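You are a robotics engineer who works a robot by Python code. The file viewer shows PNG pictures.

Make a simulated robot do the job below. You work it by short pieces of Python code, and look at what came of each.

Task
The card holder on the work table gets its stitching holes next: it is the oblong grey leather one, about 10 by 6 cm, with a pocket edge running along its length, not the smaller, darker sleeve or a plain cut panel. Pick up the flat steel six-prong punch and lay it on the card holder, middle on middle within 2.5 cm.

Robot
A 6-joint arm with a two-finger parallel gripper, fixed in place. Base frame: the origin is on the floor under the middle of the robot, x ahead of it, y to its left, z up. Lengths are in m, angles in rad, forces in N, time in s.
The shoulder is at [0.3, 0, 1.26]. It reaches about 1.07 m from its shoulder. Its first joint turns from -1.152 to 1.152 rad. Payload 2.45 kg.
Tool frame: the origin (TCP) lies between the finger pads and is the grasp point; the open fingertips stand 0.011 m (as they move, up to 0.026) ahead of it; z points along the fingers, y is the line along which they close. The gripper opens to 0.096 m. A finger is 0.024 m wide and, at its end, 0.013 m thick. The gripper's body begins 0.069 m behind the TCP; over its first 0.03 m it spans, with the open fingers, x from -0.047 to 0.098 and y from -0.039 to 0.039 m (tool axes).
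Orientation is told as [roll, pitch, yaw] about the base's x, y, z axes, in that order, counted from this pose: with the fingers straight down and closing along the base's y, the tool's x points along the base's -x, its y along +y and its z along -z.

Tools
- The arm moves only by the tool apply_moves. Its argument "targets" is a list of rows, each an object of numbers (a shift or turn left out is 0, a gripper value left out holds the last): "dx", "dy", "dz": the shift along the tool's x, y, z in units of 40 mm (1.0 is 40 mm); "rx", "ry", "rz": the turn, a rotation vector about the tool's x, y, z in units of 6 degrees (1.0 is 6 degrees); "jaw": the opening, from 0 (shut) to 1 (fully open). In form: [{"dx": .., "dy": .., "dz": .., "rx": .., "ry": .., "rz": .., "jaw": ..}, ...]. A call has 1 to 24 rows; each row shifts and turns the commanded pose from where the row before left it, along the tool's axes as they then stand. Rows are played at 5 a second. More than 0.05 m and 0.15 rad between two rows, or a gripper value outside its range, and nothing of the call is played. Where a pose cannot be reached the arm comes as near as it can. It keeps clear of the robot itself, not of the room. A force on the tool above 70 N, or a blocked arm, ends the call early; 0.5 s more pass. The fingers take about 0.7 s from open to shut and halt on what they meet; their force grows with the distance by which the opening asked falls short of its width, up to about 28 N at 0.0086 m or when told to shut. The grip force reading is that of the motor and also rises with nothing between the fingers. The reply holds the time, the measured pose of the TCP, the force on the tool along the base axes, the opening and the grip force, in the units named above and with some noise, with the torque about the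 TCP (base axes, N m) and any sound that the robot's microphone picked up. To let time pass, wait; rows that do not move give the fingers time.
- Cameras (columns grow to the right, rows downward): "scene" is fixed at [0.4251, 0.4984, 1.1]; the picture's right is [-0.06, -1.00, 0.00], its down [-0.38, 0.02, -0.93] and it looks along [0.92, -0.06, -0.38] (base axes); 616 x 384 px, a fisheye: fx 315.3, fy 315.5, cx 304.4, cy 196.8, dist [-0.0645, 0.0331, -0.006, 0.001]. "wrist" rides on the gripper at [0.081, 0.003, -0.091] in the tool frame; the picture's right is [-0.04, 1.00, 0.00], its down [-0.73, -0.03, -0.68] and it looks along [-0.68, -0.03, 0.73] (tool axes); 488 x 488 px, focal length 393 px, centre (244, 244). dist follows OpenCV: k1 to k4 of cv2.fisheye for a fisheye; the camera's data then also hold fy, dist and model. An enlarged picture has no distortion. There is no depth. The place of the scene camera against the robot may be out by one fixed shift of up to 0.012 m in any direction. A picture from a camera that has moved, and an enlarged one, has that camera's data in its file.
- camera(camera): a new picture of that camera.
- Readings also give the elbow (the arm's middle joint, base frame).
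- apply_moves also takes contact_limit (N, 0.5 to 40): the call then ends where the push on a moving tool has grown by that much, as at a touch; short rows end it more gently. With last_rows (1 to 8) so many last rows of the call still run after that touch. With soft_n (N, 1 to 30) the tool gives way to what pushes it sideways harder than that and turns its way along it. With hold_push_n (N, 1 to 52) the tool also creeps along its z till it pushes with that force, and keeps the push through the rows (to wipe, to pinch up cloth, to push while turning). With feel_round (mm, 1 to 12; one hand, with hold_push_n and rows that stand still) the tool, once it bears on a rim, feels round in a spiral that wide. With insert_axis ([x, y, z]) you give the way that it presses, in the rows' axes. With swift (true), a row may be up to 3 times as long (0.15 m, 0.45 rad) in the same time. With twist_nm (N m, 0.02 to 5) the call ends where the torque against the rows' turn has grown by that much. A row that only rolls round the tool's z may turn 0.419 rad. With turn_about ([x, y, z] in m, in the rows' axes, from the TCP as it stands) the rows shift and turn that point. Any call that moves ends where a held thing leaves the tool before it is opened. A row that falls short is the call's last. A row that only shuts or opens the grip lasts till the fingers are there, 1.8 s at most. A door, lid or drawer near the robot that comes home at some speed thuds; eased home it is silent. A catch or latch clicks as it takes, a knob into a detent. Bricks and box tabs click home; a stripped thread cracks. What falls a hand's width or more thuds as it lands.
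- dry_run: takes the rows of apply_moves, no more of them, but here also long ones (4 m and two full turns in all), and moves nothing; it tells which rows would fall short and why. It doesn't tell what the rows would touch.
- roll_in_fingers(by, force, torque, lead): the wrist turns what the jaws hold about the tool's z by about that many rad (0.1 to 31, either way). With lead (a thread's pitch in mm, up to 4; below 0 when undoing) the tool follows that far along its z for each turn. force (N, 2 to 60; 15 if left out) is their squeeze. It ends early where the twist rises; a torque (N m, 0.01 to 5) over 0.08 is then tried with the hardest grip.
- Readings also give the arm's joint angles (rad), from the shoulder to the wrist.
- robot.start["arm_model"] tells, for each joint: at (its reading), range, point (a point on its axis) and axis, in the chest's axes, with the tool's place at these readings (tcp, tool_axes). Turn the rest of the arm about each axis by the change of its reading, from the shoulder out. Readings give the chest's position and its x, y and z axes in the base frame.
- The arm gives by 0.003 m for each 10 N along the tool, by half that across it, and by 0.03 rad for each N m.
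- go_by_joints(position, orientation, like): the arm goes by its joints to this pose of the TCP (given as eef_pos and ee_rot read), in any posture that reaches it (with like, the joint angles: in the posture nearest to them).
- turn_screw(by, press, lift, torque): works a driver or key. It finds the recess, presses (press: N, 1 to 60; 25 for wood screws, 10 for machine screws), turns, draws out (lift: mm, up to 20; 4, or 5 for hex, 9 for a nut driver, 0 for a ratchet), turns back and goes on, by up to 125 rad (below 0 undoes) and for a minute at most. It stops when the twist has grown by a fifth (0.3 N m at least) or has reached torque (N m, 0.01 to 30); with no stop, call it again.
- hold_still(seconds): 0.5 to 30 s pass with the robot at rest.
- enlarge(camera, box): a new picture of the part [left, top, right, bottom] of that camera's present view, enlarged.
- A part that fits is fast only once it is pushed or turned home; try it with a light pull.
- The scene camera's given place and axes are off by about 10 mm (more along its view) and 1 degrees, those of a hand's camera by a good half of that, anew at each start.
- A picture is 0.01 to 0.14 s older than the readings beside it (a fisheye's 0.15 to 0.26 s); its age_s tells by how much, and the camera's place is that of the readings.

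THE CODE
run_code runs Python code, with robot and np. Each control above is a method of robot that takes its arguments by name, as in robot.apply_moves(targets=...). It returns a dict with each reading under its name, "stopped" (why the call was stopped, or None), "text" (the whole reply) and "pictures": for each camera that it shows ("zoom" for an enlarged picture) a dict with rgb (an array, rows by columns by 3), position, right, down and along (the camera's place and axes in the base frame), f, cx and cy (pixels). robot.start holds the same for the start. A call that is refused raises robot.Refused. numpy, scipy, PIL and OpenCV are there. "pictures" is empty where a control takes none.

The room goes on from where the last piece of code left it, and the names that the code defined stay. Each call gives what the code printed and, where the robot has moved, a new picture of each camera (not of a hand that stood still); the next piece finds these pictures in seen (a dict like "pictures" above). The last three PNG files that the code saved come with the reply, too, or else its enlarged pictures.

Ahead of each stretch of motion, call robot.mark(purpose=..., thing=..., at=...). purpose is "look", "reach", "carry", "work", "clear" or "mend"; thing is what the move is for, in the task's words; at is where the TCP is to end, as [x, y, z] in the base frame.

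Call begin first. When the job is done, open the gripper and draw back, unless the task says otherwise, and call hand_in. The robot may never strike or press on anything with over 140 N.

Request:
begin()

```text
The code runs in /workdir/runs/start0.
time: 0.0
eef_pos: [0.5606, -0.5228, 0.7294]
ee_rot: [0.0, 0.002, 0.0]
force: [0.3, -1.1, -0.5]
moment: [0.01, -0.02, -0.02]
opening: 0.0959
finger_force: 0.1
joint angles: [1.11, 0.365, 0.0, 1.548, 0.0, -1.913, -1.11]
elbow: [0.3887, -0.1768, 0.8598]
chest position: [0.3028, -0.0005, 1.2602]
chest axes: [[1.0, 0.0, -0.0016], [0.0, 1.0, 0.0007], [0.0016, -0.0007, 1.0]]
at 0 s; pictures: scene, wrist
```

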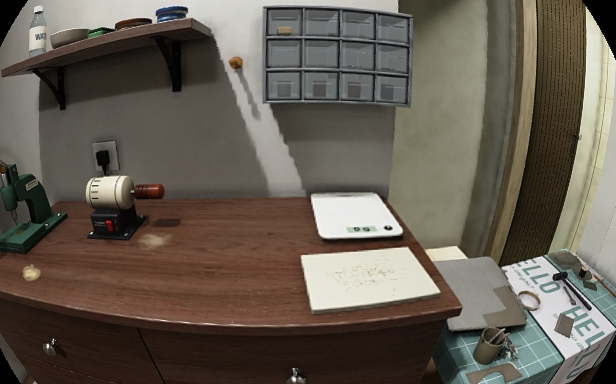

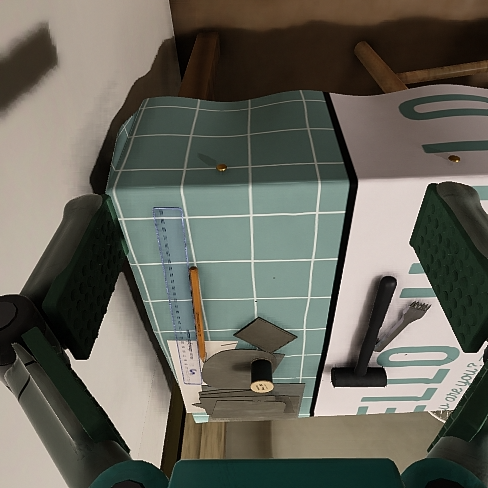

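```python
print(robot.start.keys())
for k,v in robot.start['pictures'].items():
    print(k,{a:b for a,b in v.items() if a!='rgb'})
print(robot.start['arm_model'])
r1=robot.enlarge(camera='scene',box=[420,230,616,384])
r2=robot.enlarge(camera='wrist',box=[320,250,488,418])
r3=robot.enlarge(camera='wrist',box=[160,270,328,438])
```

```text
dict_keys(['stopped', 'text', 'time', 'eef_pos', 'ee_rot', 'force', 'moment', 'opening', 'finger_force', 'joint angles', 'elbow', 'chest position', 'chest axes', 'pictures', 'arm_model'])
scene {'position': array([0.4251, 0.4984, 1.1   ]), 'right': array([-0.0634, -0.998 ,  0.    ]), 'down': array([-0.3754,  0.0239, -0.9265]), 'along': array([ 0.9247, -0.0588, -0.3762]), 'f': 315.3, 'cx': 304.4, 'cy': 196.8, 'fy': 315.5, 'dist': array([-0.0645,  0.0331, -0.006 ,  0.001 ]), 'model': 'fisheye', 'age_s': 0.187}
wrist {'position': array([ 0.4787, -0.5191,  0.8197]), 'right': array([4.030e-02, 9.992e-01, 7.000e-04]), 'down': array([ 0.7337, -0.0301,  0.6788]), 'along': array([ 0.6783, -0.0269, -0.7343]), 'f': 393.2, 'cx': 244.0, 'cy': 244.0, 'age_s': 0.039}
{'at': [1.10951, 0.36425, 0.0, 1.54846, 0.00052, -1.91253, -1.10933], 'range': [[-1.11701, 1.11701], [-1.46608, 2.16421], [0.0, 0.0], [0.03491, 2.56563], [-2.86234, 2.86234], [-2.00713, 2.00713], [-3.00197, 3.00197]], 'point': [[-0.0022, 0.0009, 0.1009], [-0.0021, 0.0008, 0.0009], [0.0193, -0.0418, -0.1239], [0.0863, -0.1758, -0.4003], [0.1454, -0.2947, -0.3964], [0.2578, -0.5211, -0.306], [0.2579, -0.5212, -0.376]], 'axis': [[0.0016, -0.0007, -1.0], [-0.8955, -0.4451, -0.0012], [0.0, 0.0, 0.0], [-0.8955, -0.4451, -0.0012], [0.4188, -0.8434, 0.3366], [-0.8954, -0.4453, -0.0017], [0.0022, -0.0007, -1.0]], 'slides': [False, False, False, False, False, False, False], 'tcp': [0.2583, -0.5213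, -0.5276], 'tool_axes': [[-1.0, 0.0, -0.0022], [0.0, 1.0, -0.0007], [0.0022, -0.0007, -1.0]]}
at 0 s; pictures: 002_zoom.png, 003_zoom.png, 004_zoom.png
```

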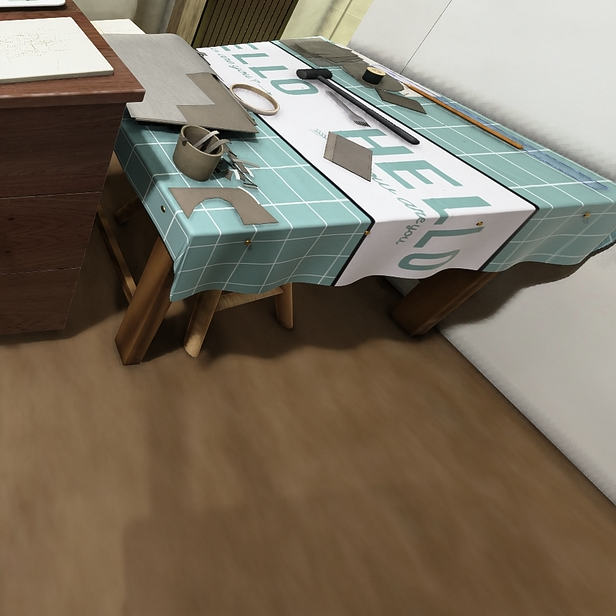

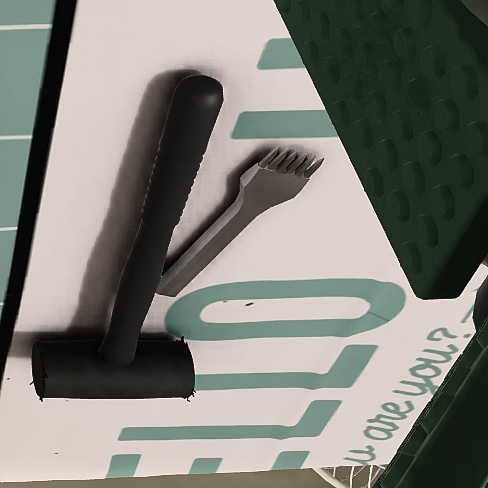

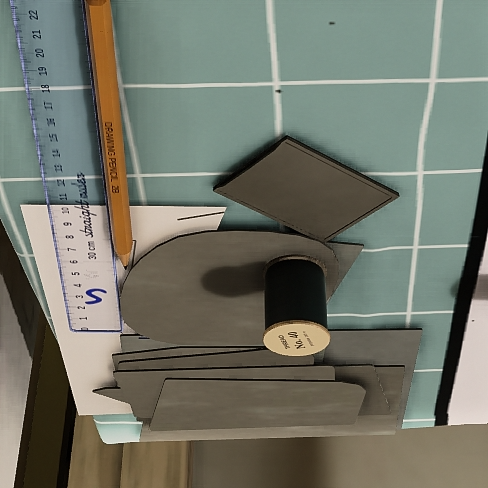

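```python
from PIL import Image
def show(r): 
    p=r['pictures']['zoom']; print({a:b for a,b in p.items() if a!='rgb'}); return p
zs0=show(r1); zw1=show(r2); zw2=show(r3)
zs1=show(robot.enlarge(camera='scene',box=[545,305,585,345]))
zs2=show(robot.enlarge(camera='scene',box=[548,268,598,318]))
zw3=show(robot.enlarge(camera='wrist',box=[360,280,442,362]))
```

```text
{'position': array([0.4251, 0.4984, 1.1   ]), 'right': array([-0.0634, -0.998 ,  0.    ]), 'down': array([-0.3754,  0.0239, -0.9265]), 'along': array([ 0.9247, -0.0588, -0.3762]), 'f': 303.1, 'cx': -34.0, 'cy': -34.0, 'age_s': 0.187}
{'position': array([ 0.4787, -0.5191,  0.8197]), 'right': array([4.030e-02, 9.992e-01, 7.000e-04]), 'down': array([ 0.7337, -0.0301,  0.6788]), 'along': array([ 0.6783, -0.0269, -0.7343]), 'f': 1142.0, 'cx': -220.8, 'cy': -17.4, 'age_s': 0.039}
{'position': array([ 0.4787, -0.5191,  0.8197]), 'right': array([4.030e-02, 9.992e-01, 7.000e-04]), 'down': array([ 0.7337, -0.0301,  0.6788]), 'along': array([ 0.6783, -0.0269, -0.7343]), 'f': 1142.0, 'cx': 244.0, 'cy': -75.5, 'age_s': 0.039}
{'position': array([0.4251, 0.4984, 1.1   ]), 'right': array([-0.0634, -0.998 ,  0.    ]), 'down': array([-0.3754,  0.0239, -0.9265]), 'along': array([ 0.9247, -0.0588, -0.3762]), 'f': 1347.8, 'cx': -1440.0, 'cy': -558.4, 'age_s': 0.187}
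{'position': array([0.4251, 0.4984, 1.1   ]), 'right': array([-0.0634, -0.998 ,  0.    ]), 'down': array([-0.3754,  0.0239, -0.9265]), 'along': array([ 0.9247, -0.0588, -0.3762]), 'f': 1123.7, 'cx': -1179.9, 'cy': -234.9, 'age_s': 0.187}
{'position': array([ 0.4787, -0.5191,  0.8197]), 'right': array([4.030e-02, 9.992e-01, 7.000e-04]), 'down': array([ 0.7337, -0.0301,  0.6788]), 'along': array([ 0.6783, -0.0269, -0.7343]), 'f': 2339.8, 'cx': -690.3, 'cy': -214.2, 'age_s': 0.039}
at 0 s; pictures: 005_zoom.png, 006_zoom.png, 007_zoom.png
```

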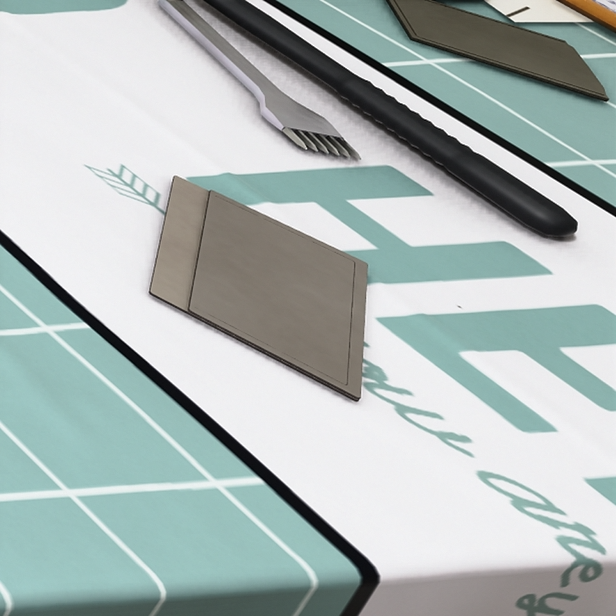

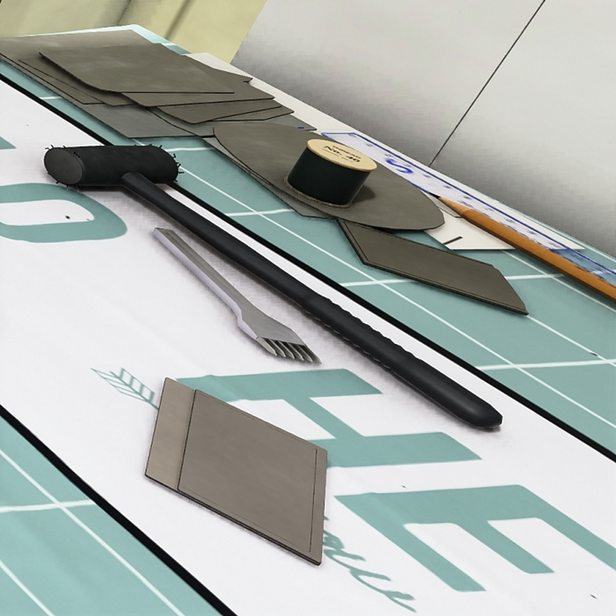

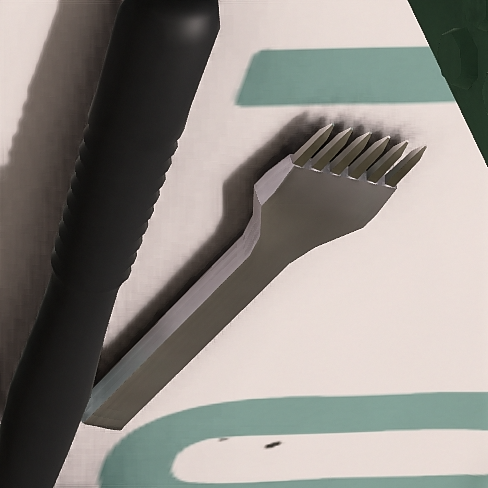

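```python
def ray(p,u,v):
    d=p['along']+p['right']*(u-p['cx'])/p['f']+p['down']*(v-p['cy'])/p['f']
    return np.array(p['position']),d/np.linalg.norm(d)
def tri(*rs):
    A=np.zeros((3,3));b=np.zeros(3)
    for o,d in rs:
        M=np.eye(3)-np.outer(d,d);A+=M;b+=M@o
    x=np.linalg.solve(A,b)
    return x,[np.linalg.norm(np.cross(x-o,d)) for o,d in rs]
def onz(p,u,v,z):
    o,d=ray(p,u,v);return o+d*(z-o[2])/d[2]
np.set_printoptions(precision=4,suppress=True)
for n,a,b in [('speck',(zs2,67,217),(zw3,272,445)),('H1',(zs2,341,368),(zw3,235,105)),('H2',(zs2,367,398),(zw3,257,50)),
 ('pr1',(zs2,322,362),(zw3,333,123)),('pr6',(zs2,277,355),(zw3,427,146)),('sl1',(zs2,528,313),(zw2,287,135)),('sl2',(zs2,365,263),(zw2,399,194)),('butt',(zs2,157,228),(zw3,121,429))]:
    print(n,*tri(ray(*a),ray(*b)))
zs3=show(robot.enlarge(camera='scene',box=[465,315,535,384]))
zs4=show(robot.enlarge(camera='scene',box=[470,260,550,340]))
```

```text
speck [ 0.9287 -0.3341  0.5556] [np.float64(0.0059164528104146685), np.float64(0.005916452810414581)]
H1 [ 0.8166 -0.3669  0.5542] [np.float64(0.00578956898128552), np.float64(0.005789568981285941)]
H2 [ 0.8033 -0.3648  0.5505] [np.float64(0.004079422589649579), np.float64(0.004079422589649669)]
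pr1 [ 0.8159 -0.3515  0.56  ] [np.float64(0.006268304957618403), np.float64(0.006268304957618197)]
pr6 [ 0.8223 -0.3332  0.56  ] [np.float64(0.005708246593182014), np.float64(0.005708246593181913)]
sl1 [ 0.8412 -0.5179  0.5565] [np.float64(0.006255075407660335), np.float64(0.006255075407660387)]
sl2 [ 0.8813 -0.4728  0.5568] [np.float64(0.005759952745841848), np.float64(0.005759952745842009)]
butt [ 0.9108 -0.3708  0.5618] [np.float64(0.005832243362331611), np.float64(0.005832243362331433)]
{'position': array([0.4251, 0.4984, 1.1   ]), 'right': array([-0.0634, -0.998 ,  0.    ]), 'down': array([-0.3754,  0.0239, -0.9265]), 'along': array([ 0.9247, -0.0588, -0.3762]), 'f': 1136.6, 'cx': -690.8, 'cy': -476.0, 'age_s': 0.187}
{'position': array([0.4251, 0.4984, 1.1   ]), 'right': array([-0.0634, -0.998 ,  0.    ]), 'down': array([-0.3754,  0.0239, -0.9265]), 'along': array([ 0.9247, -0.0588, -0.3762]), 'f': 1089.1, 'cx': -655.6, 'cy': -187.7, 'age_s': 0.187}
at 0 s; pictures: 008_zoom.png, 009_zoom.png
```

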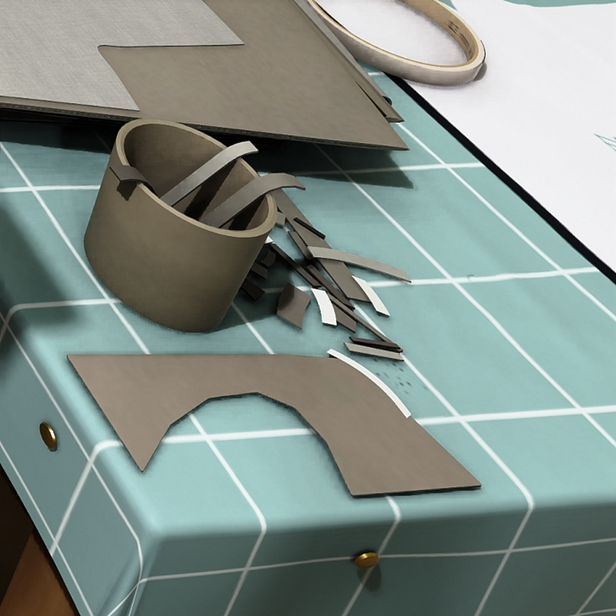

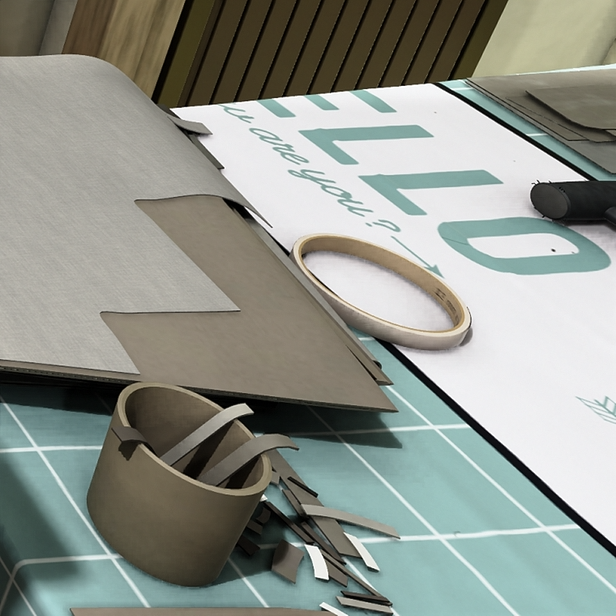

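```python
for z in (0.545,0.555,0.565):
    c=np.array([onz(zs1,u,v,z+.003) for u,v in [(174,176),(368,263),(360,399),(149,291)]])
    print(z,'holder',c, c.mean(0), np.linalg.norm(c-np.roll(c,1,0),axis=1))
    s=np.array([onz(zw2,u,v,z+.003) for u,v in [(213,189),(287,137),(399,194)]])
    print('sleeve',np.linalg.norm(np.diff(s,axis=0),axis=1))
    a=onz(zw3,103,425,z+.008);b=onz(zw3,380,134,z+.004)
    print('punch',a,b,np.linalg.norm(a-b))
    print('mallet',onz(zw1,200,90,z+.012),onz(zw1,118,350,z+.018))
zr=show(robot.enlarge(camera='wrist',box=[90,200,280,390]))
zr1=show(robot.enlarge(camera='wrist',box=[130,200,212,282]))
zr2=show(robot.enlarge(camera='wrist',box=[140,310,222,392]))
```

```text
0.545 holder [[ 0.8287 -0.2791  0.548 ]
 [ 0.7835 -0.313   0.548 ]
 [ 0.7311 -0.2352  0.548 ]
 [ 0.7778 -0.2032  0.548 ]] [ 0.7803 -0.2576  0.548 ] [0.0914 0.0566 0.0938 0.0566]
sleeve [0.046  0.0613]
punch [ 0.9125 -0.3715  0.553 ] [ 0.8234 -0.337   0.549 ] 0.09565435586552257
mallet [ 0.7774 -0.3864  0.557 ] [ 0.9398 -0.3898  0.563 ]
0.555 holder [[ 0.8214 -0.265   0.558 ]
 [ 0.777  -0.2983  0.558 ]
 [ 0.7255 -0.2219  0.558 ]
 [ 0.7714 -0.1905  0.558 ]] [ 0.7738 -0.2439  0.558 ] [0.0897 0.0555 0.0921 0.0556]
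sleeve [0.0443 0.0591]
punch [ 0.8963 -0.377   0.563 ] [ 0.8106 -0.3438  0.559 ] 0.09193265512320097
mallet [ 0.7661 -0.3915  0.567 ] [ 0.9218 -0.3948  0.573 ]
0.565 holder [[ 0.8141 -0.2509  0.568 ]
 [ 0.7705 -0.2836  0.568 ]
 [ 0.72   -0.2086  0.568 ]
 [ 0.765  -0.1778  0.568 ]] [ 0.7674 -0.2302  0.568 ] [0.0881 0.0545 0.0904 0.0545]
sleeve [0.0426 0.0568]
punch [ 0.88   -0.3826  0.573 ] [ 0.7979 -0.3505  0.569 ] 0.08821155365637741
mallet [ 0.7547 -0.3965  0.577 ] [ 0.9039 -0.3998  0.583 ]
{'position': array([ 0.4787, -0.5191,  0.8197]), 'right': array([0.0403, 0.9992, 0.0007]), 'down': array([ 0.7337, -0.0301,  0.6788]), 'along': array([ 0.6783, -0.0269, -0.7343]), 'f': 1009.8, 'cx': 395.5, 'cy': 113.0, 'age_s': 0.039}
{'position': array([ 0.4787, -0.5191,  0.8197]), 'right': array([0.0403, 0.9992, 0.0007]), 'down': array([ 0.7337, -0.0301,  0.6788]), 'along': array([ 0.6783, -0.0269, -0.7343]), 'f': 2339.8, 'cx': 678.4, 'cy': 261.9, 'age_s': 0.039}
{'position': array([ 0.4787, -0.5191,  0.8197]), 'right': array([0.0403, 0.9992, 0.0007]), 'down': array([ 0.7337, -0.0301,  0.6788]), 'along': array([ 0.6783, -0.0269, -0.7343]), 'f': 2339.8, 'cx': 618.9, 'cy': -392.8, 'age_s': 0.039}
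at 0 s; pictures: 010_zoom.png, 011_zoom.png, 012_zoom.png
```

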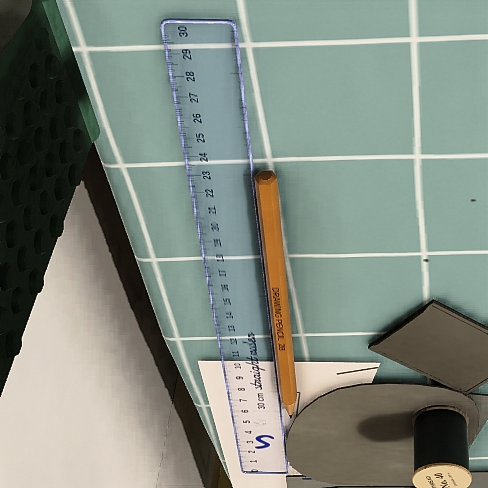

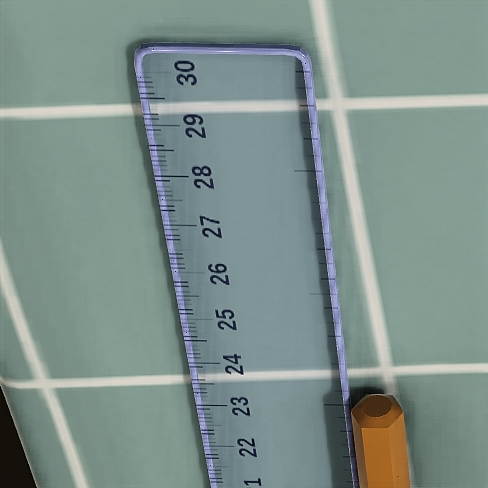

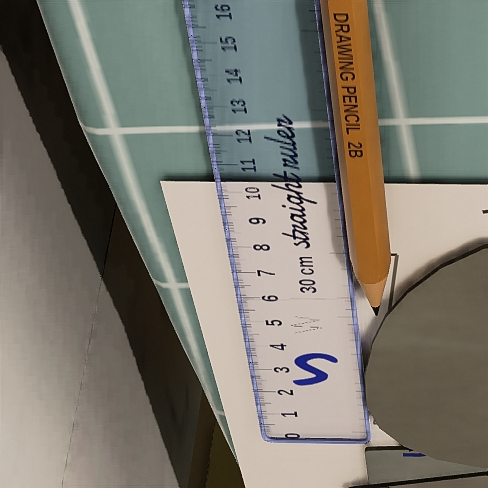

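```python
for z in (0.545,0.55,0.555):
    a=onz(zr1,186,73,z+.002);b=onz(zr2,289,414,z+.002);c=onz(zr1,248,447,z+.002)
    print(z,a,b,np.linalg.norm(a-b),np.linalg.norm(a-c))
import cv2
def proj(p,X):
    d=np.asarray(X)-p['position']
    w=d@p['along']
    return np.stack([p['cx']+p['f']*(d@p['right'])/w,p['cy']+p['f']*(d@p['down'])/w],-1)
def ortho(p,z,x0,x1,y0,y1,res=0.0004):
    xs=np.arange(x1,x0,-res);ys=np.arange(y1,y0,-res)
    X,Y=np.meshgrid(xs,ys,indexing='ij')
    uv=proj(p,np.stack([X,Y,np.full_like(X,z)],-1)).astype(np.float32)
    return cv2.remap(np.asarray(p['rgb']),uv[...,0],uv[...,1],cv2.INTER_LINEAR)
a=ortho(zs2,0.555,0.70,0.98,-0.46,-0.16);b=ortho(zw1,0.555,0.70,0.98,-0.46,-0.16)
Image.fromarray(np.hstack([a,b])).save('o.png')
```

```text
0.545 [ 0.6897 -0.6002  0.547 ] [ 0.9832 -0.6162  0.547 ] 0.29395370735612597 0.08115209575099241
0.55 [ 0.6858 -0.5987  0.552 ] [ 0.9739 -0.6144  0.552 ] 0.2885640170855699 0.07966415853516924
0.555 [ 0.6819 -0.5972  0.557 ] [ 0.9647 -0.6126  0.557 ] 0.2831743268150138 0.07817622131934616
at 0 s; pictures: o.png
```

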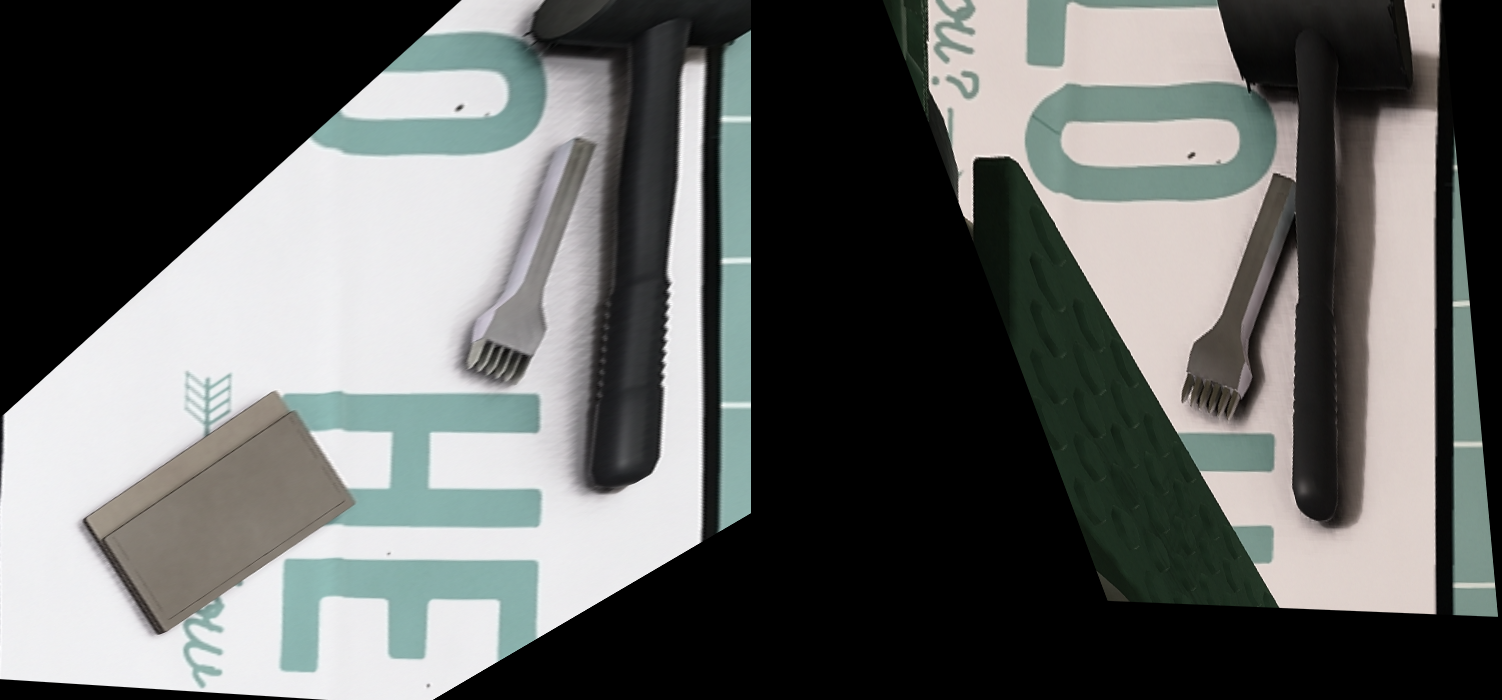

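```python
from scipy.spatial.transform import Rotation as Rot
D=np.diag([-1.,1,-1])
def Rof(rpy): return Rot.from_euler('xyz',rpy).as_matrix()@D
def rows_for(p0,R0,poses):
    rows=[];p=np.array(p0,float);R=R0
    for q,rpy,jaw in poses:
        Rn=Rof(rpy); d=R.T@(np.array(q)-p)/0.04
        w=Rot.from_matrix(R.T@Rn).as_rotvec()/np.radians(6)
        row=dict(dx=d[0],dy=d[1],dz=d[2],rx=w[0],ry=w[1],rz=w[2])
        if jaw is not None: row['jaw']=jaw
        rows.append({k:float(v) for k,v in row.items()});p=np.array(q,float);R=Rn
    return rows
def bez(P,t):
    P=[np.array(x,float) for x in P]
    while len(P)>1: P=[a*(1-t)+b*t for a,b in zip(P[:-1],P[1:])]
    return P[0]
def ease(t): return 0.5*t+0.5*(3*t*t-2*t**3)
def path(st,P,rpy,n,j0=None,j1=None):
    p0=np.array(st['eef_pos']);r0=np.array(st['ee_rot'])
    poses=[]
    for i in range(1,n+1):
        t=ease(i/n)
        poses.append((bez([p0]+list(P),t),r0*(1-t)+np.array(rpy)*t,None if j1 is None else j0+(j1-j0)*i/n))
    return rows_for(p0,Rof(r0),poses)
st=robot.start
print(robot.dry_run(targets=rows_for(st['eef_pos'],Rof(st['ee_rot']),[((0.72,-0.40,0.685),(0,0,-0.12),None),((0.862,-0.357,0.60),(0,0,-0.37),None),((0.862,-0.357,0.56),(0,0,-0.37),None),((0.77,-0.245,0.565),(0,0,-0.98),None)]))['text'])
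robot.mark(purpose='reach',thing='flat steel six-prong punch',at=[0.862,-0.357,0.57])
st=robot.apply_moves(targets=path(st,[(0.63,-0.45,0.715),(0.725,-0.40,0.685)],(0,0,-0.12),8,1.0,0.45))
print(st['text'])
wA=st['pictures']['wrist']
```

```text
every row is in reach
time: 2.7
eef_pos: [0.7229, -0.3997, 0.6854]
ee_rot: [0.002, -0.003, -0.121]
force: [0.1, 0.2, -0.5]
moment: [-0.01, 0.01, 0.04]
opening: 0.0428
finger_force: 0.0
joint angles: [0.759, 0.34, 0.0, 1.473, 0.003, -1.812, -0.637]
elbow: [0.4346, -0.1298, 0.8539]
joints allow a turn about the tool's z of: [3.491, -2.269]
chest position: [0.3029, -0.0003, 1.2602]
chest axes: [[1.0, 0.0001, -0.0017], [-0.0001, 1.0, 0.0005], [0.0017, -0.0005, 1.0]]
Traceback (most recent call last):
  File "code6", line 31, in <module>
    wA=st['pictures']['wrist']
       ~~~~~~~~~~~~~~^^^^^^^^^
KeyError: 'wrist'
at 3 s; pictures: scene, wrist
```

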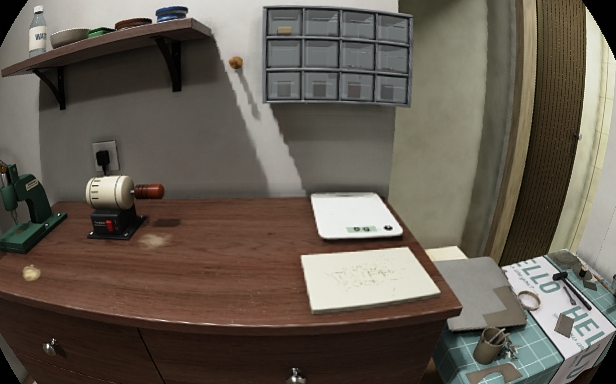

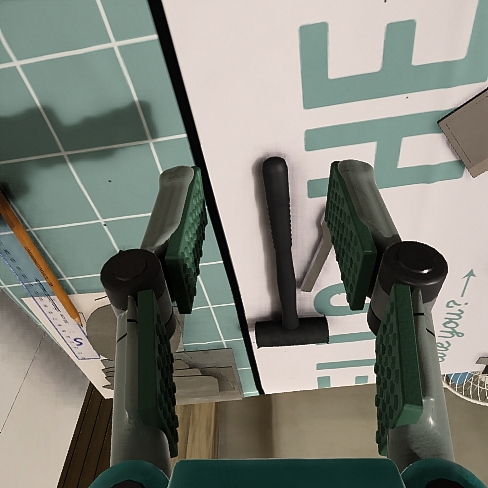

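```python
wA=seen['wrist']
print({a:b for a,b in wA.items() if a!='rgb'})
zA1=show(robot.enlarge(camera='wrist',box=[240,140,400,300]))
zA2=show(robot.enlarge(camera='wrist',box=[288,10,488,210]))
zA3=show(robot.enlarge(camera='wrist',box=[20,100,220,300]))
```

```text
{'position': array([ 0.6424, -0.3878,  0.7755]), 'right': array([0.1592, 0.9873, 0.    ]), 'down': array([ 0.7225, -0.1165,  0.6815]), 'along': array([ 0.6729, -0.1085, -0.7318]), 'f': 393.2, 'cx': 244.0, 'cy': 244.0, 'age_s': 0.03}
{'position': array([ 0.6424, -0.3878,  0.7755]), 'right': array([0.1592, 0.9873, 0.    ]), 'down': array([ 0.7225, -0.1165,  0.6815]), 'along': array([ 0.6729, -0.1085, -0.7318]), 'f': 1199.1, 'cx': 12.2, 'cy': 317.2, 'age_s': 0.03}
{'position': array([ 0.6424, -0.3878,  0.7755]), 'right': array([0.1592, 0.9873, 0.    ]), 'down': array([ 0.7225, -0.1165,  0.6815]), 'along': array([ 0.6729, -0.1085, -0.7318]), 'f': 959.3, 'cx': -107.4, 'cy': 571.0, 'age_s': 0.03}
{'position': array([ 0.6424, -0.3878,  0.7755]), 'right': array([0.1592, 0.9873, 0.    ]), 'down': array([ 0.7225, -0.1165,  0.6815]), 'along': array([ 0.6729, -0.1085, -0.7318]), 'f': 959.3, 'cx': 546.6, 'cy': 351.4, 'age_s': 0.03}
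at 3 s; pictures: 016_zoom.png, 017_zoom.png, 018_zoom.png
```

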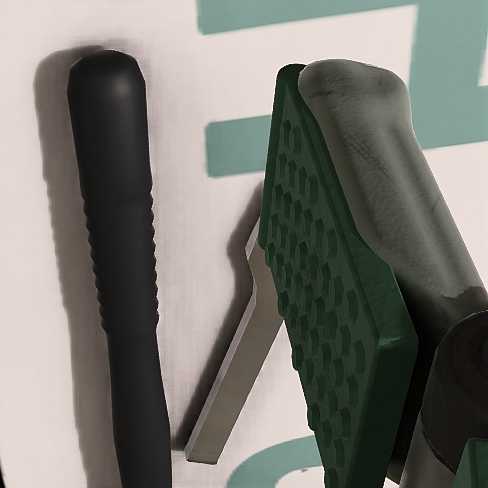

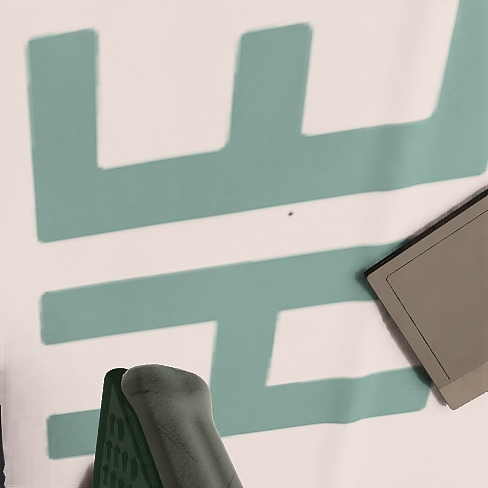

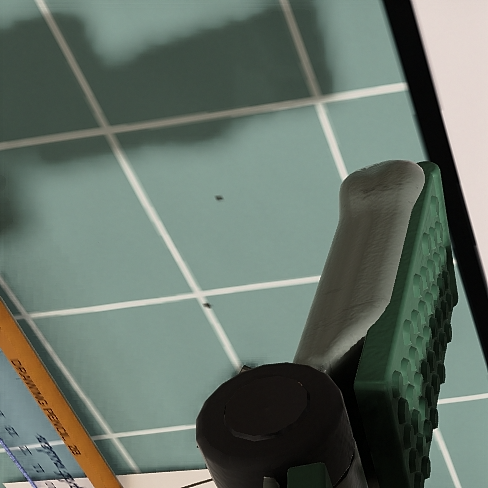

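```python
for n,a,b in [('H1',(zA1,207,177),(zw3,235,105)),('H2',(zA1,204,123),(zw3,256,50)),('speck1',(zA3,219,198),(zw2,332,23)),('speck2',(zA3,207.5,306),(zw2,278.5,91)),('butt',(zA1,217,464),(zw3,121,429)),('H3',(zA2,42,345),(zw1,257,69)),('H4',(zA2,40,293),(zw1,266,39))]:
    print(n,*tri(ray(*a),ray(*b)))
for z in (0.548,0.552):
    print(z,'holder corners',onz(zA2,367,277,z+.004),onz(zA2,452,409,z+.002))
    print('speckE',onz(zA2,290.5,214,z),onz(zs1,459,306,z))
a=ortho(zw1,0.55,0.70,0.98,-0.46,-0.16);b=ortho(wA,0.55,0.70,0.98,-0.46,-0.16)
Image.fromarray(np.hstack([a,b])).save('o.png')
```

```text
H1 [ 0.8082 -0.3692  0.5548] [np.float64(0.0012724271841938676), np.float64(0.0012724271841938132)]
H2 [ 0.7935 -0.3691  0.5548] [np.float64(0.00136374726000228), np.float64(0.0013637472600022125)]
speck1 [ 0.7754 -0.5007  0.5516] [np.float64(0.000972373516160886), np.float64(0.0009723735161610487)]
speck2 [ 0.8127 -0.52    0.5509] [np.float64(0.0008497938414953508), np.float64(0.0008497938414952203)]
butt [ 0.9017 -0.3723  0.5614] [np.float64(0.0007620748267574094), np.float64(0.0007620748267575888)]
H3 [ 0.7717 -0.3688  0.5546] [np.float64(0.0014872230976143686), np.float64(0.001487223097614544)]
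H4 [ 0.7581 -0.3686  0.5533] [np.float64(0.0012079806423774475), np.float64(0.0012079806423773804)]
0.548 holder corners [ 0.7684 -0.2891  0.552 ] [ 0.8138 -0.2582  0.55  ]
speckE [ 0.7509 -0.3083  0.548 ] [ 0.7633 -0.3262  0.548 ]
0.552 holder corners [ 0.7661 -0.2909  0.556 ] [ 0.8108 -0.2605  0.554 ]
speckE [ 0.749  -0.3097  0.552 ] [ 0.7609 -0.3202  0.552 ]
at 3 s; pictures: o.png
```

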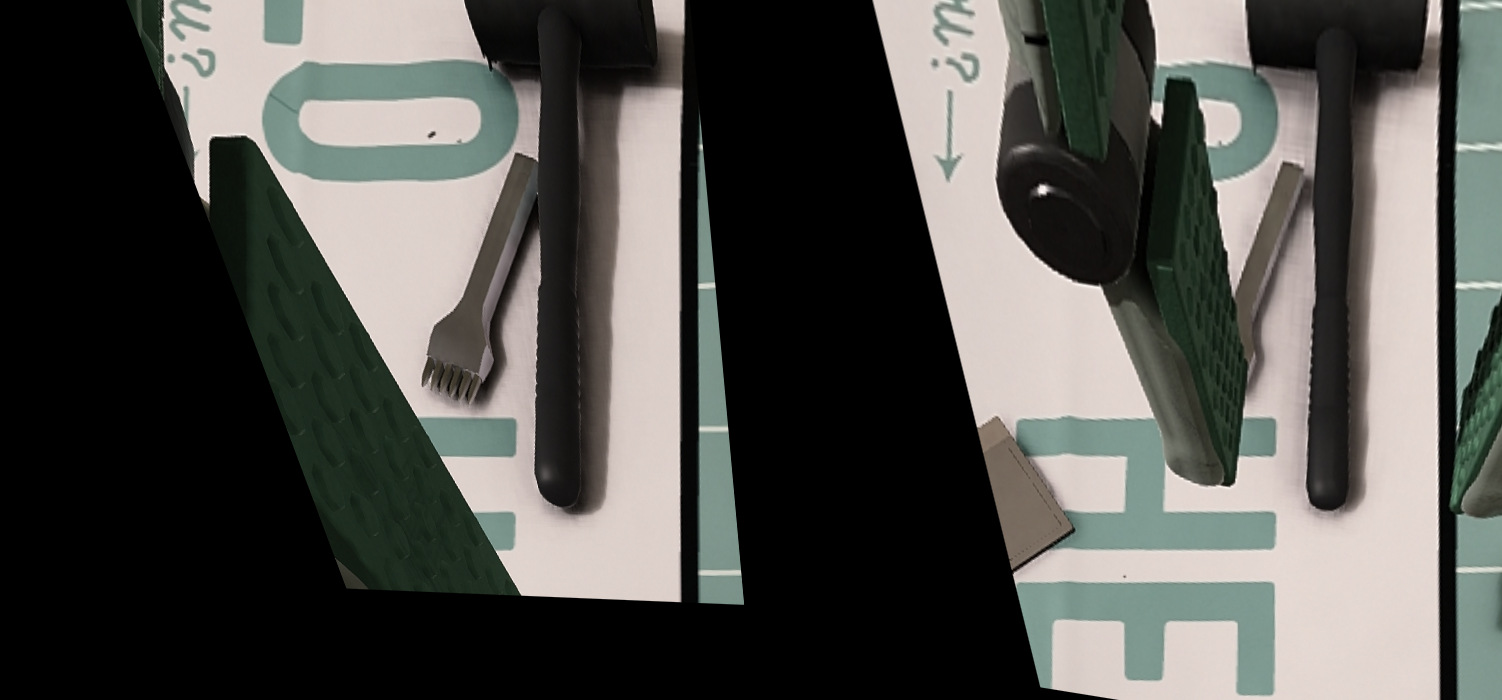

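```python
zA4=show(robot.enlarge(camera='wrist',box=[90,150,260,320]))
zA5=show(robot.enlarge(camera='wrist',box=[280,150,450,320]))
w0=robot.start['pictures']['wrist']
Image.fromarray(np.hstack([zA4['rgb'],zA5['rgb']])).resize((1952,976),Image.BICUBIC).point(lambda v:int(255*(v/255)**0.6)).save('f.png')
Image.fromarray(np.hstack([w0['rgb'],wA['rgb']])).resize((1952,976),Image.BICUBIC).point(lambda v:int(255*(v/255)**0.6)).save('g.png')
```

```text
{'position': array([ 0.6424, -0.3878,  0.7755]), 'right': array([0.1592, 0.9873, 0.    ]), 'down': array([ 0.7225, -0.1165,  0.6815]), 'along': array([ 0.6729, -0.1085, -0.7318]), 'f': 1128.6, 'cx': 442.1, 'cy': 269.8, 'age_s': 0.03}
{'position': array([ 0.6424, -0.3878,  0.7755]), 'right': array([0.1592, 0.9873, 0.    ]), 'down': array([ 0.7225, -0.1165,  0.6815]), 'along': array([ 0.6729, -0.1085, -0.7318]), 'f': 1128.6, 'cx': -103.3, 'cy': 269.8, 'age_s': 0.03}
at 3 s; pictures: f.png, g.png
```

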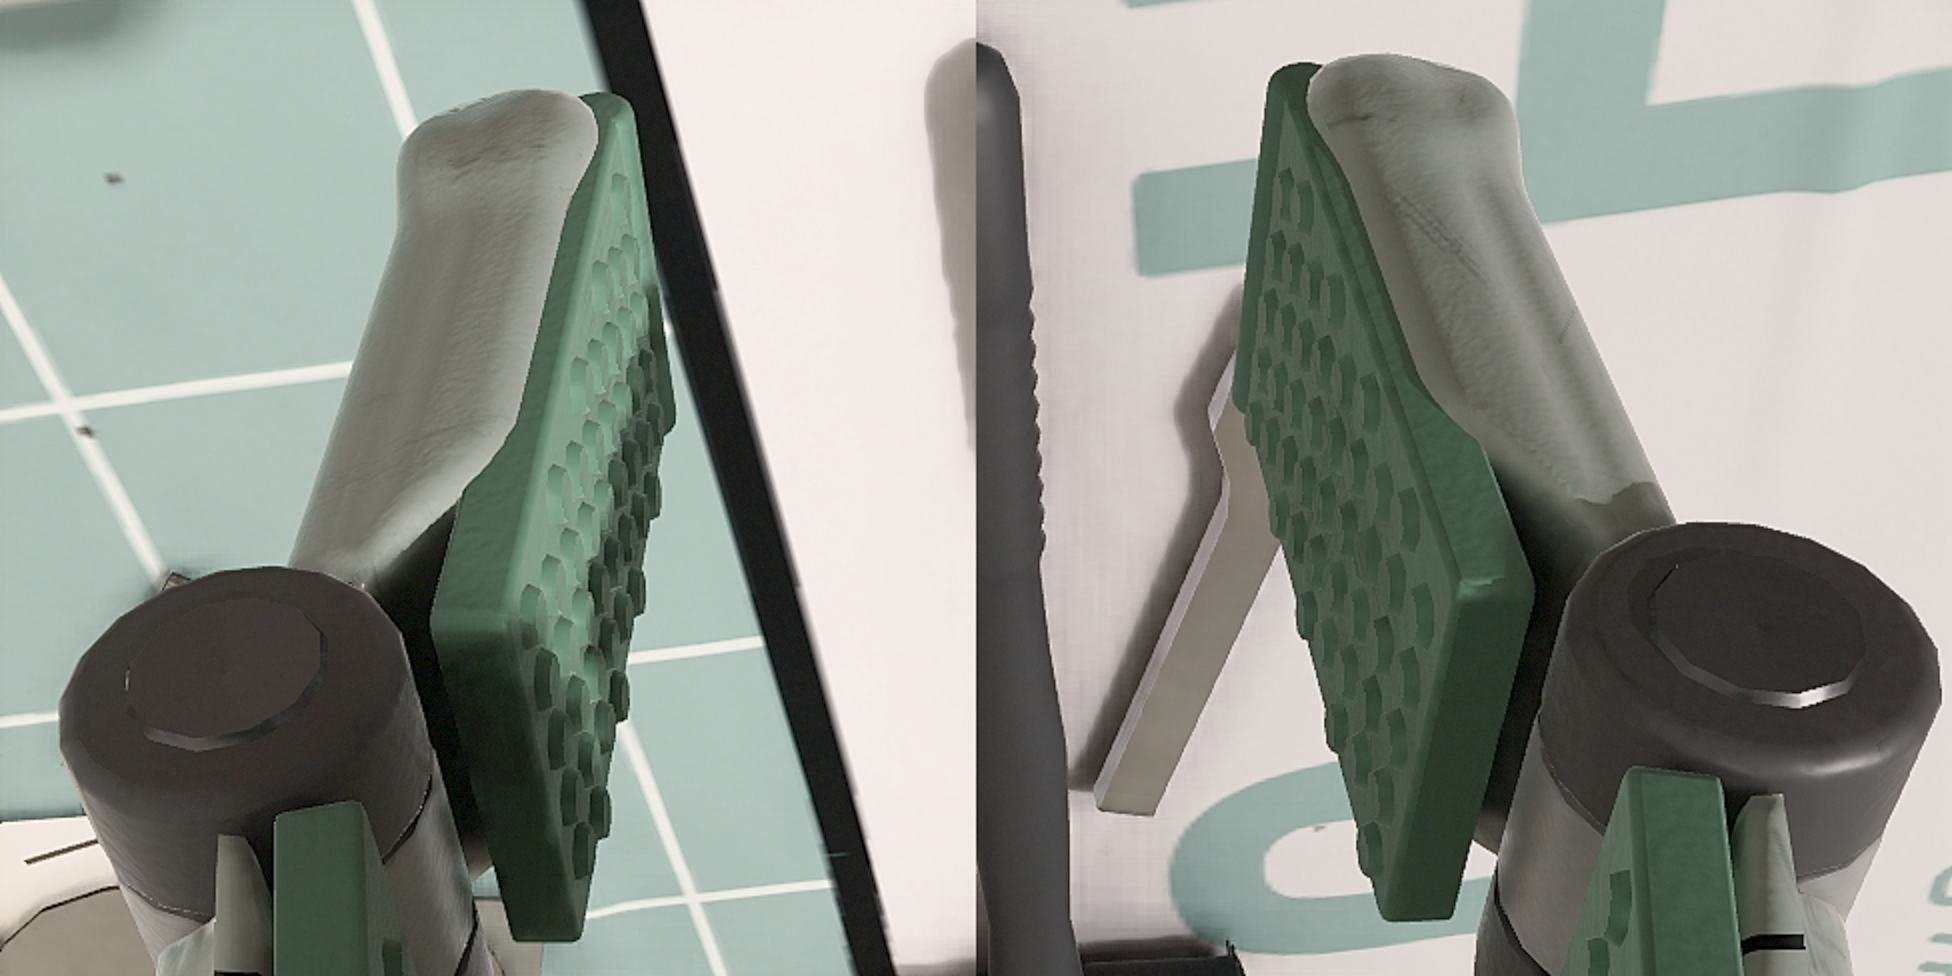

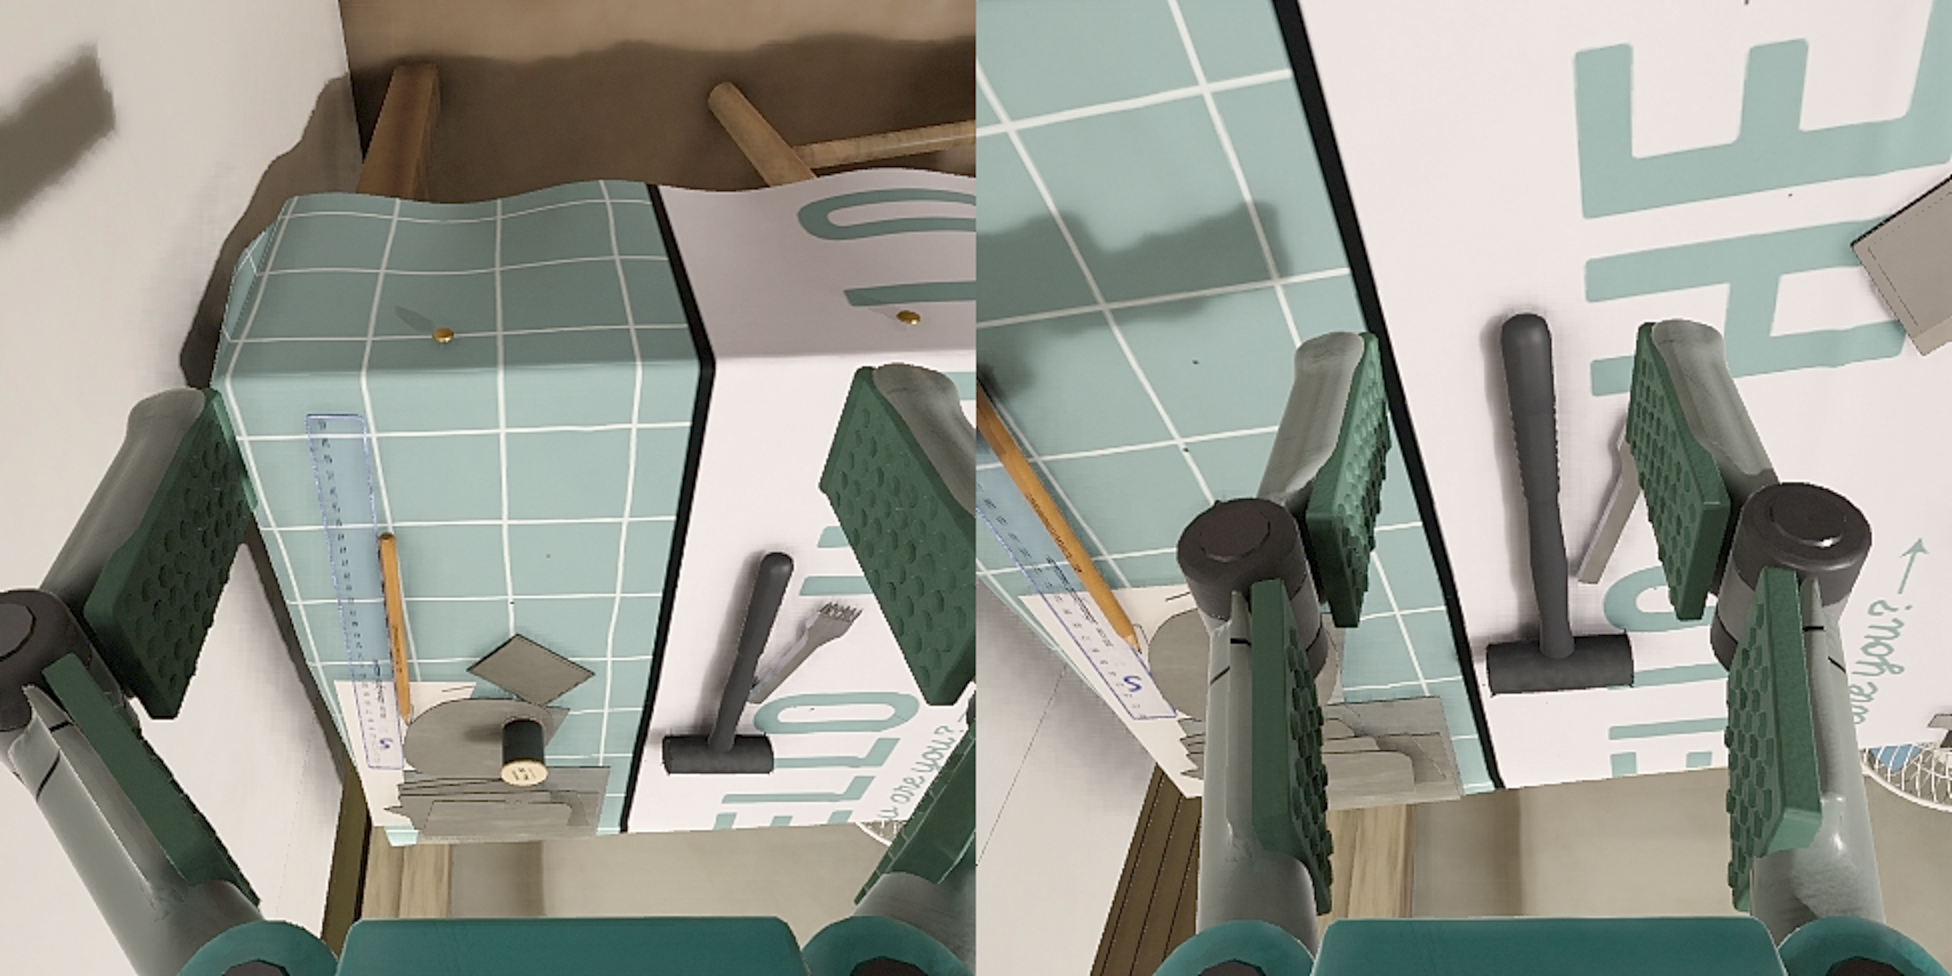

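```python
from scipy.optimize import least_squares
pose0=(np.array(robot.start['eef_pos']),Rof(robot.start['ee_rot']))
poseA=(np.array(st['eef_pos']),Rof(st['ee_rot']))
def isS(p): return abs(p['position'][2]-1.1)<1e-3
def cor(p,e):
    e=e[6:12] if isS(p) else e[:6]
    C=np.stack([p['right'],p['down'],p['along']],1)
    C2=C@Rot.from_rotvec(e[3:]).as_matrix()
    q=dict(p);q['position']=p['position']+C@e[:3];q['right'],q['down'],q['along']=C2.T
    return q
fp=lambda L,R:((zA4,L[0]/2,L[1]/2),(zA5,(R[0]-976)/2,R[1]/2),poseA)
gp=lambda L,R:((w0,L[0]/2,L[1]/2),(w0,R[0]/2,R[1]/2),pose0)
pairs=[fp((625,100),(1272,72)),fp((675,428),(1232,402)),fp((510,625),(1463,590)),fp((581,940),(1382,920)),
 gp((218,392),(860,369)),gp((259,505),(820,488)),gp((174,717),(930,705)),
 fp((225,667),(1756,622)),fp((360,802),(1627,769)),((wA,177,460.5),(wA,393,460),poseA)]
halfo=[0.0214]*4+[0.048]*3+[None]*3
tab=[[(zA1,207,177),(zw3,235,105),(zs2,341,368)],[(zA1,204,123),(zw3,256,50),(zs2,367,398)],[(zA3,219,198),(zw2,332,23)],[(zA3,207.5,306),(zw2,278.5,91)],
 [(zA2,42,345),(zw1,257,69),(zs1,512,240)],[(zA2,40,293),(zw1,266,39),(zs1,553,274)],[(zA2,290.5,214),(zs1,459,306)],
 [(zA5,(1320-976)/2,414),(zw3,224,439)],[(zs2,67,217),(zw3,272,445)],
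 [(zA3,107,131),(w0,253.5,261)],[(zA3,318,99),(w0,314,259.5)],[(wA,113.5,45.5),(w0,317.5,213.5)],[(wA,17,64),(w0,252,215.5)],[(zA3,198,294),(zw2,276,85)],
 [(wA,(1402-976)/2,332.5),(zw2,424,245)]]
def fit():
    def res(x):
        e=x[:12];z=x[12];r=[e[:3]/.005,e[3:6]/.01,e[6:9]/.012,e[9:]/.018];k=13
        for obs in tab:
            X=np.array([x[k],x[k+1],z]);k+=2
            for p,u,v in obs: r.append((proj(cor(p,e),X)-[u,v])/p['f']/0.0025)
        F=[]
        for (L,R_,(o,R)),h in zip(pairs,halfo):
            X=x[k:k+3];k+=3;F.append(X)
            for (p,u,v),s in((L,-1),(R_,1)):
                r.append((proj(cor(p,e),o+R@(X*[1,s,1]))-[u,v])/p['f']/0.004)
            r.append([(X[1]-h-0.0005)/0.0007] if h else [(X[0]-0.015)/0.02])
        for i in (0,2,4):
            r.append([(F[i][0]+F[i+1][0])/0.001,(F[i][2]-F[i+1][2])/0.001])
        return np.concatenate(r)
    x0=np.concatenate([np.zeros(12),[0.552]]+[onz(*o[0],0.552)[:2] for o in tab]+[[0,h or .025,-0.02] for h in halfo])
    s=least_squares(res,x0,x_scale=0.01)
    cov=np.linalg.inv(s.jac.T@s.jac)
    print('e',s.x[:12],'z',s.x[12],'sd',np.sqrt(np.diag(cov))[:13],'rms',np.sqrt(np.mean(s.fun**2)),np.abs(s.fun).max())
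    print(s.x[13+2*len(tab):].reshape(-1,3))
    return s.x[:12],s.x[12]
E,zt=fit()
C=lambda p:cor(p,E)
print('butt',*tri(ray(C(zA1),217,464),ray(C(zw3),121,429),ray(C(zs2),157,228)))
print('pr1',*tri(ray(C(zs2),322,362),ray(C(zw3),333,123)));print('pr6',*tri(ray(C(zs2),277,355),ray(C(zw3),427,146)))
print('buttc',onz(C(zA1),201,462,zt+.008),onz(C(zw3),103,426,zt+.008))
print('holder',[onz(C(zs1),u,v,zt+.003) for u,v in [(174,176),(368,263),(360,399),(149,291)]])
print('mallet edge',[onz(C(zA1),u,v,zt+.011) for u,v in [(147,100),(152,200),(159,320),(163,380),(170,440)]])
```

```text
e [-0.0047  0.0017 -0.0017 -0.0109 -0.0174  0.0013  0.0023  0.0035  0.0021
  0.0019  0.011   0.0005] z 0.5564290170910152 sd [0.0004 0.0034 0.0036 0.0033 0.0026 0.0021 0.0098 0.0101 0.0091 0.0096
 0.0082 0.0103 0.005 ] rms 1.5289519121766795 10.929677671628642
[[ 0.012   0.0216  0.0177]
 [-0.0123  0.0215  0.0176]
 [ 0.0118  0.0229 -0.0238]
 [-0.0114  0.0228 -0.0237]
 [ 0.0122  0.0484  0.0047]
 [-0.0122  0.0483  0.0047]
 [-0.0081  0.0484 -0.0391]
 [-0.003   0.0424 -0.0118]
 [-0.0031  0.0335 -0.0212]
 [ 0.0144  0.0168 -0.0713]]
butt [ 0.9076 -0.384   0.5644] [np.float64(0.001127215930913254), np.float64(0.0006304569840040417), np.float64(0.0005738676801996526)]
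pr1 [ 0.8138 -0.3643  0.5619] [np.float64(0.0004700091883211865), np.float64(0.0004700091883212841)]
pr6 [ 0.8204 -0.3462  0.5617] [np.float64(6.0123422227524144e-05), np.float64(6.012342222732236e-05)]
buttc [ 0.9044 -0.3878  0.5644] [ 0.907  -0.3883  0.5644]
holder [array([ 0.8134, -0.2707,  0.5594]), array([ 0.7688, -0.3035,  0.5594]), array([ 0.7182, -0.2264,  0.5594]), array([ 0.7641, -0.1955,  0.5594])]
mallet edge [array([ 0.7822, -0.3912,  0.5674]), array([ 0.8084, -0.3926,  0.5674]), array([ 0.8453, -0.3944,  0.5674]), array([ 0.8666, -0.3953,  0.5674]), array([ 0.8902, -0.3954,  0.5674])]
at 3 s; pictures: none, as the robot has not moved
```

```python
for obs in tab:
    print([onz(C(p),u,v,zt)[:2] for p,u,v in obs])
a=ortho(C(w0),zt,0.66,1.06,-0.66,-0.26,0.0005);b=ortho(C(wA),zt,0.66,1.06,-0.66,-0.26,0.0005)
Image.fromarray(((a.astype(int)+b)//2).astype(np.uint8)).save('o.png')
```

```text
[array([ 0.8125, -0.3796]), array([ 0.8143, -0.3796]), array([ 0.8141, -0.3793])]
[array([ 0.7975, -0.3794]), array([ 0.7992, -0.3792]), array([ 0.7963, -0.3687])]
[array([ 0.7763, -0.5111]), array([ 0.7775, -0.512 ])]
[array([ 0.8133, -0.5307]), array([ 0.8145, -0.5319])]
[array([ 0.7753, -0.379 ]), array([ 0.7767, -0.3788]), array([ 0.776, -0.385])]
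[array([ 0.7606, -0.3785]), array([ 0.7619, -0.3793]), array([ 0.7606, -0.3803])]
[array([ 0.7502, -0.3194]), array([ 0.7508, -0.3208])]
[array([ 0.9228, -0.3583]), array([ 0.9262, -0.3579])]
[array([ 0.9283, -0.3508]), array([ 0.929 , -0.3473])]
[array([ 0.7515, -0.5317]), array([ 0.7521, -0.5321])]
[array([ 0.7518, -0.4737]), array([ 0.7525, -0.4739])]
[array([ 0.6956, -0.4744]), array([ 0.6956, -0.4748])]
[array([ 0.6956, -0.5302]), array([ 0.6954, -0.5314])]
[array([ 0.8083, -0.5315]), array([ 0.811 , -0.5327])]
[array([ 0.9634, -0.4824]), array([ 0.9237, -0.4722])]
at 3 s; pictures: o.png
```

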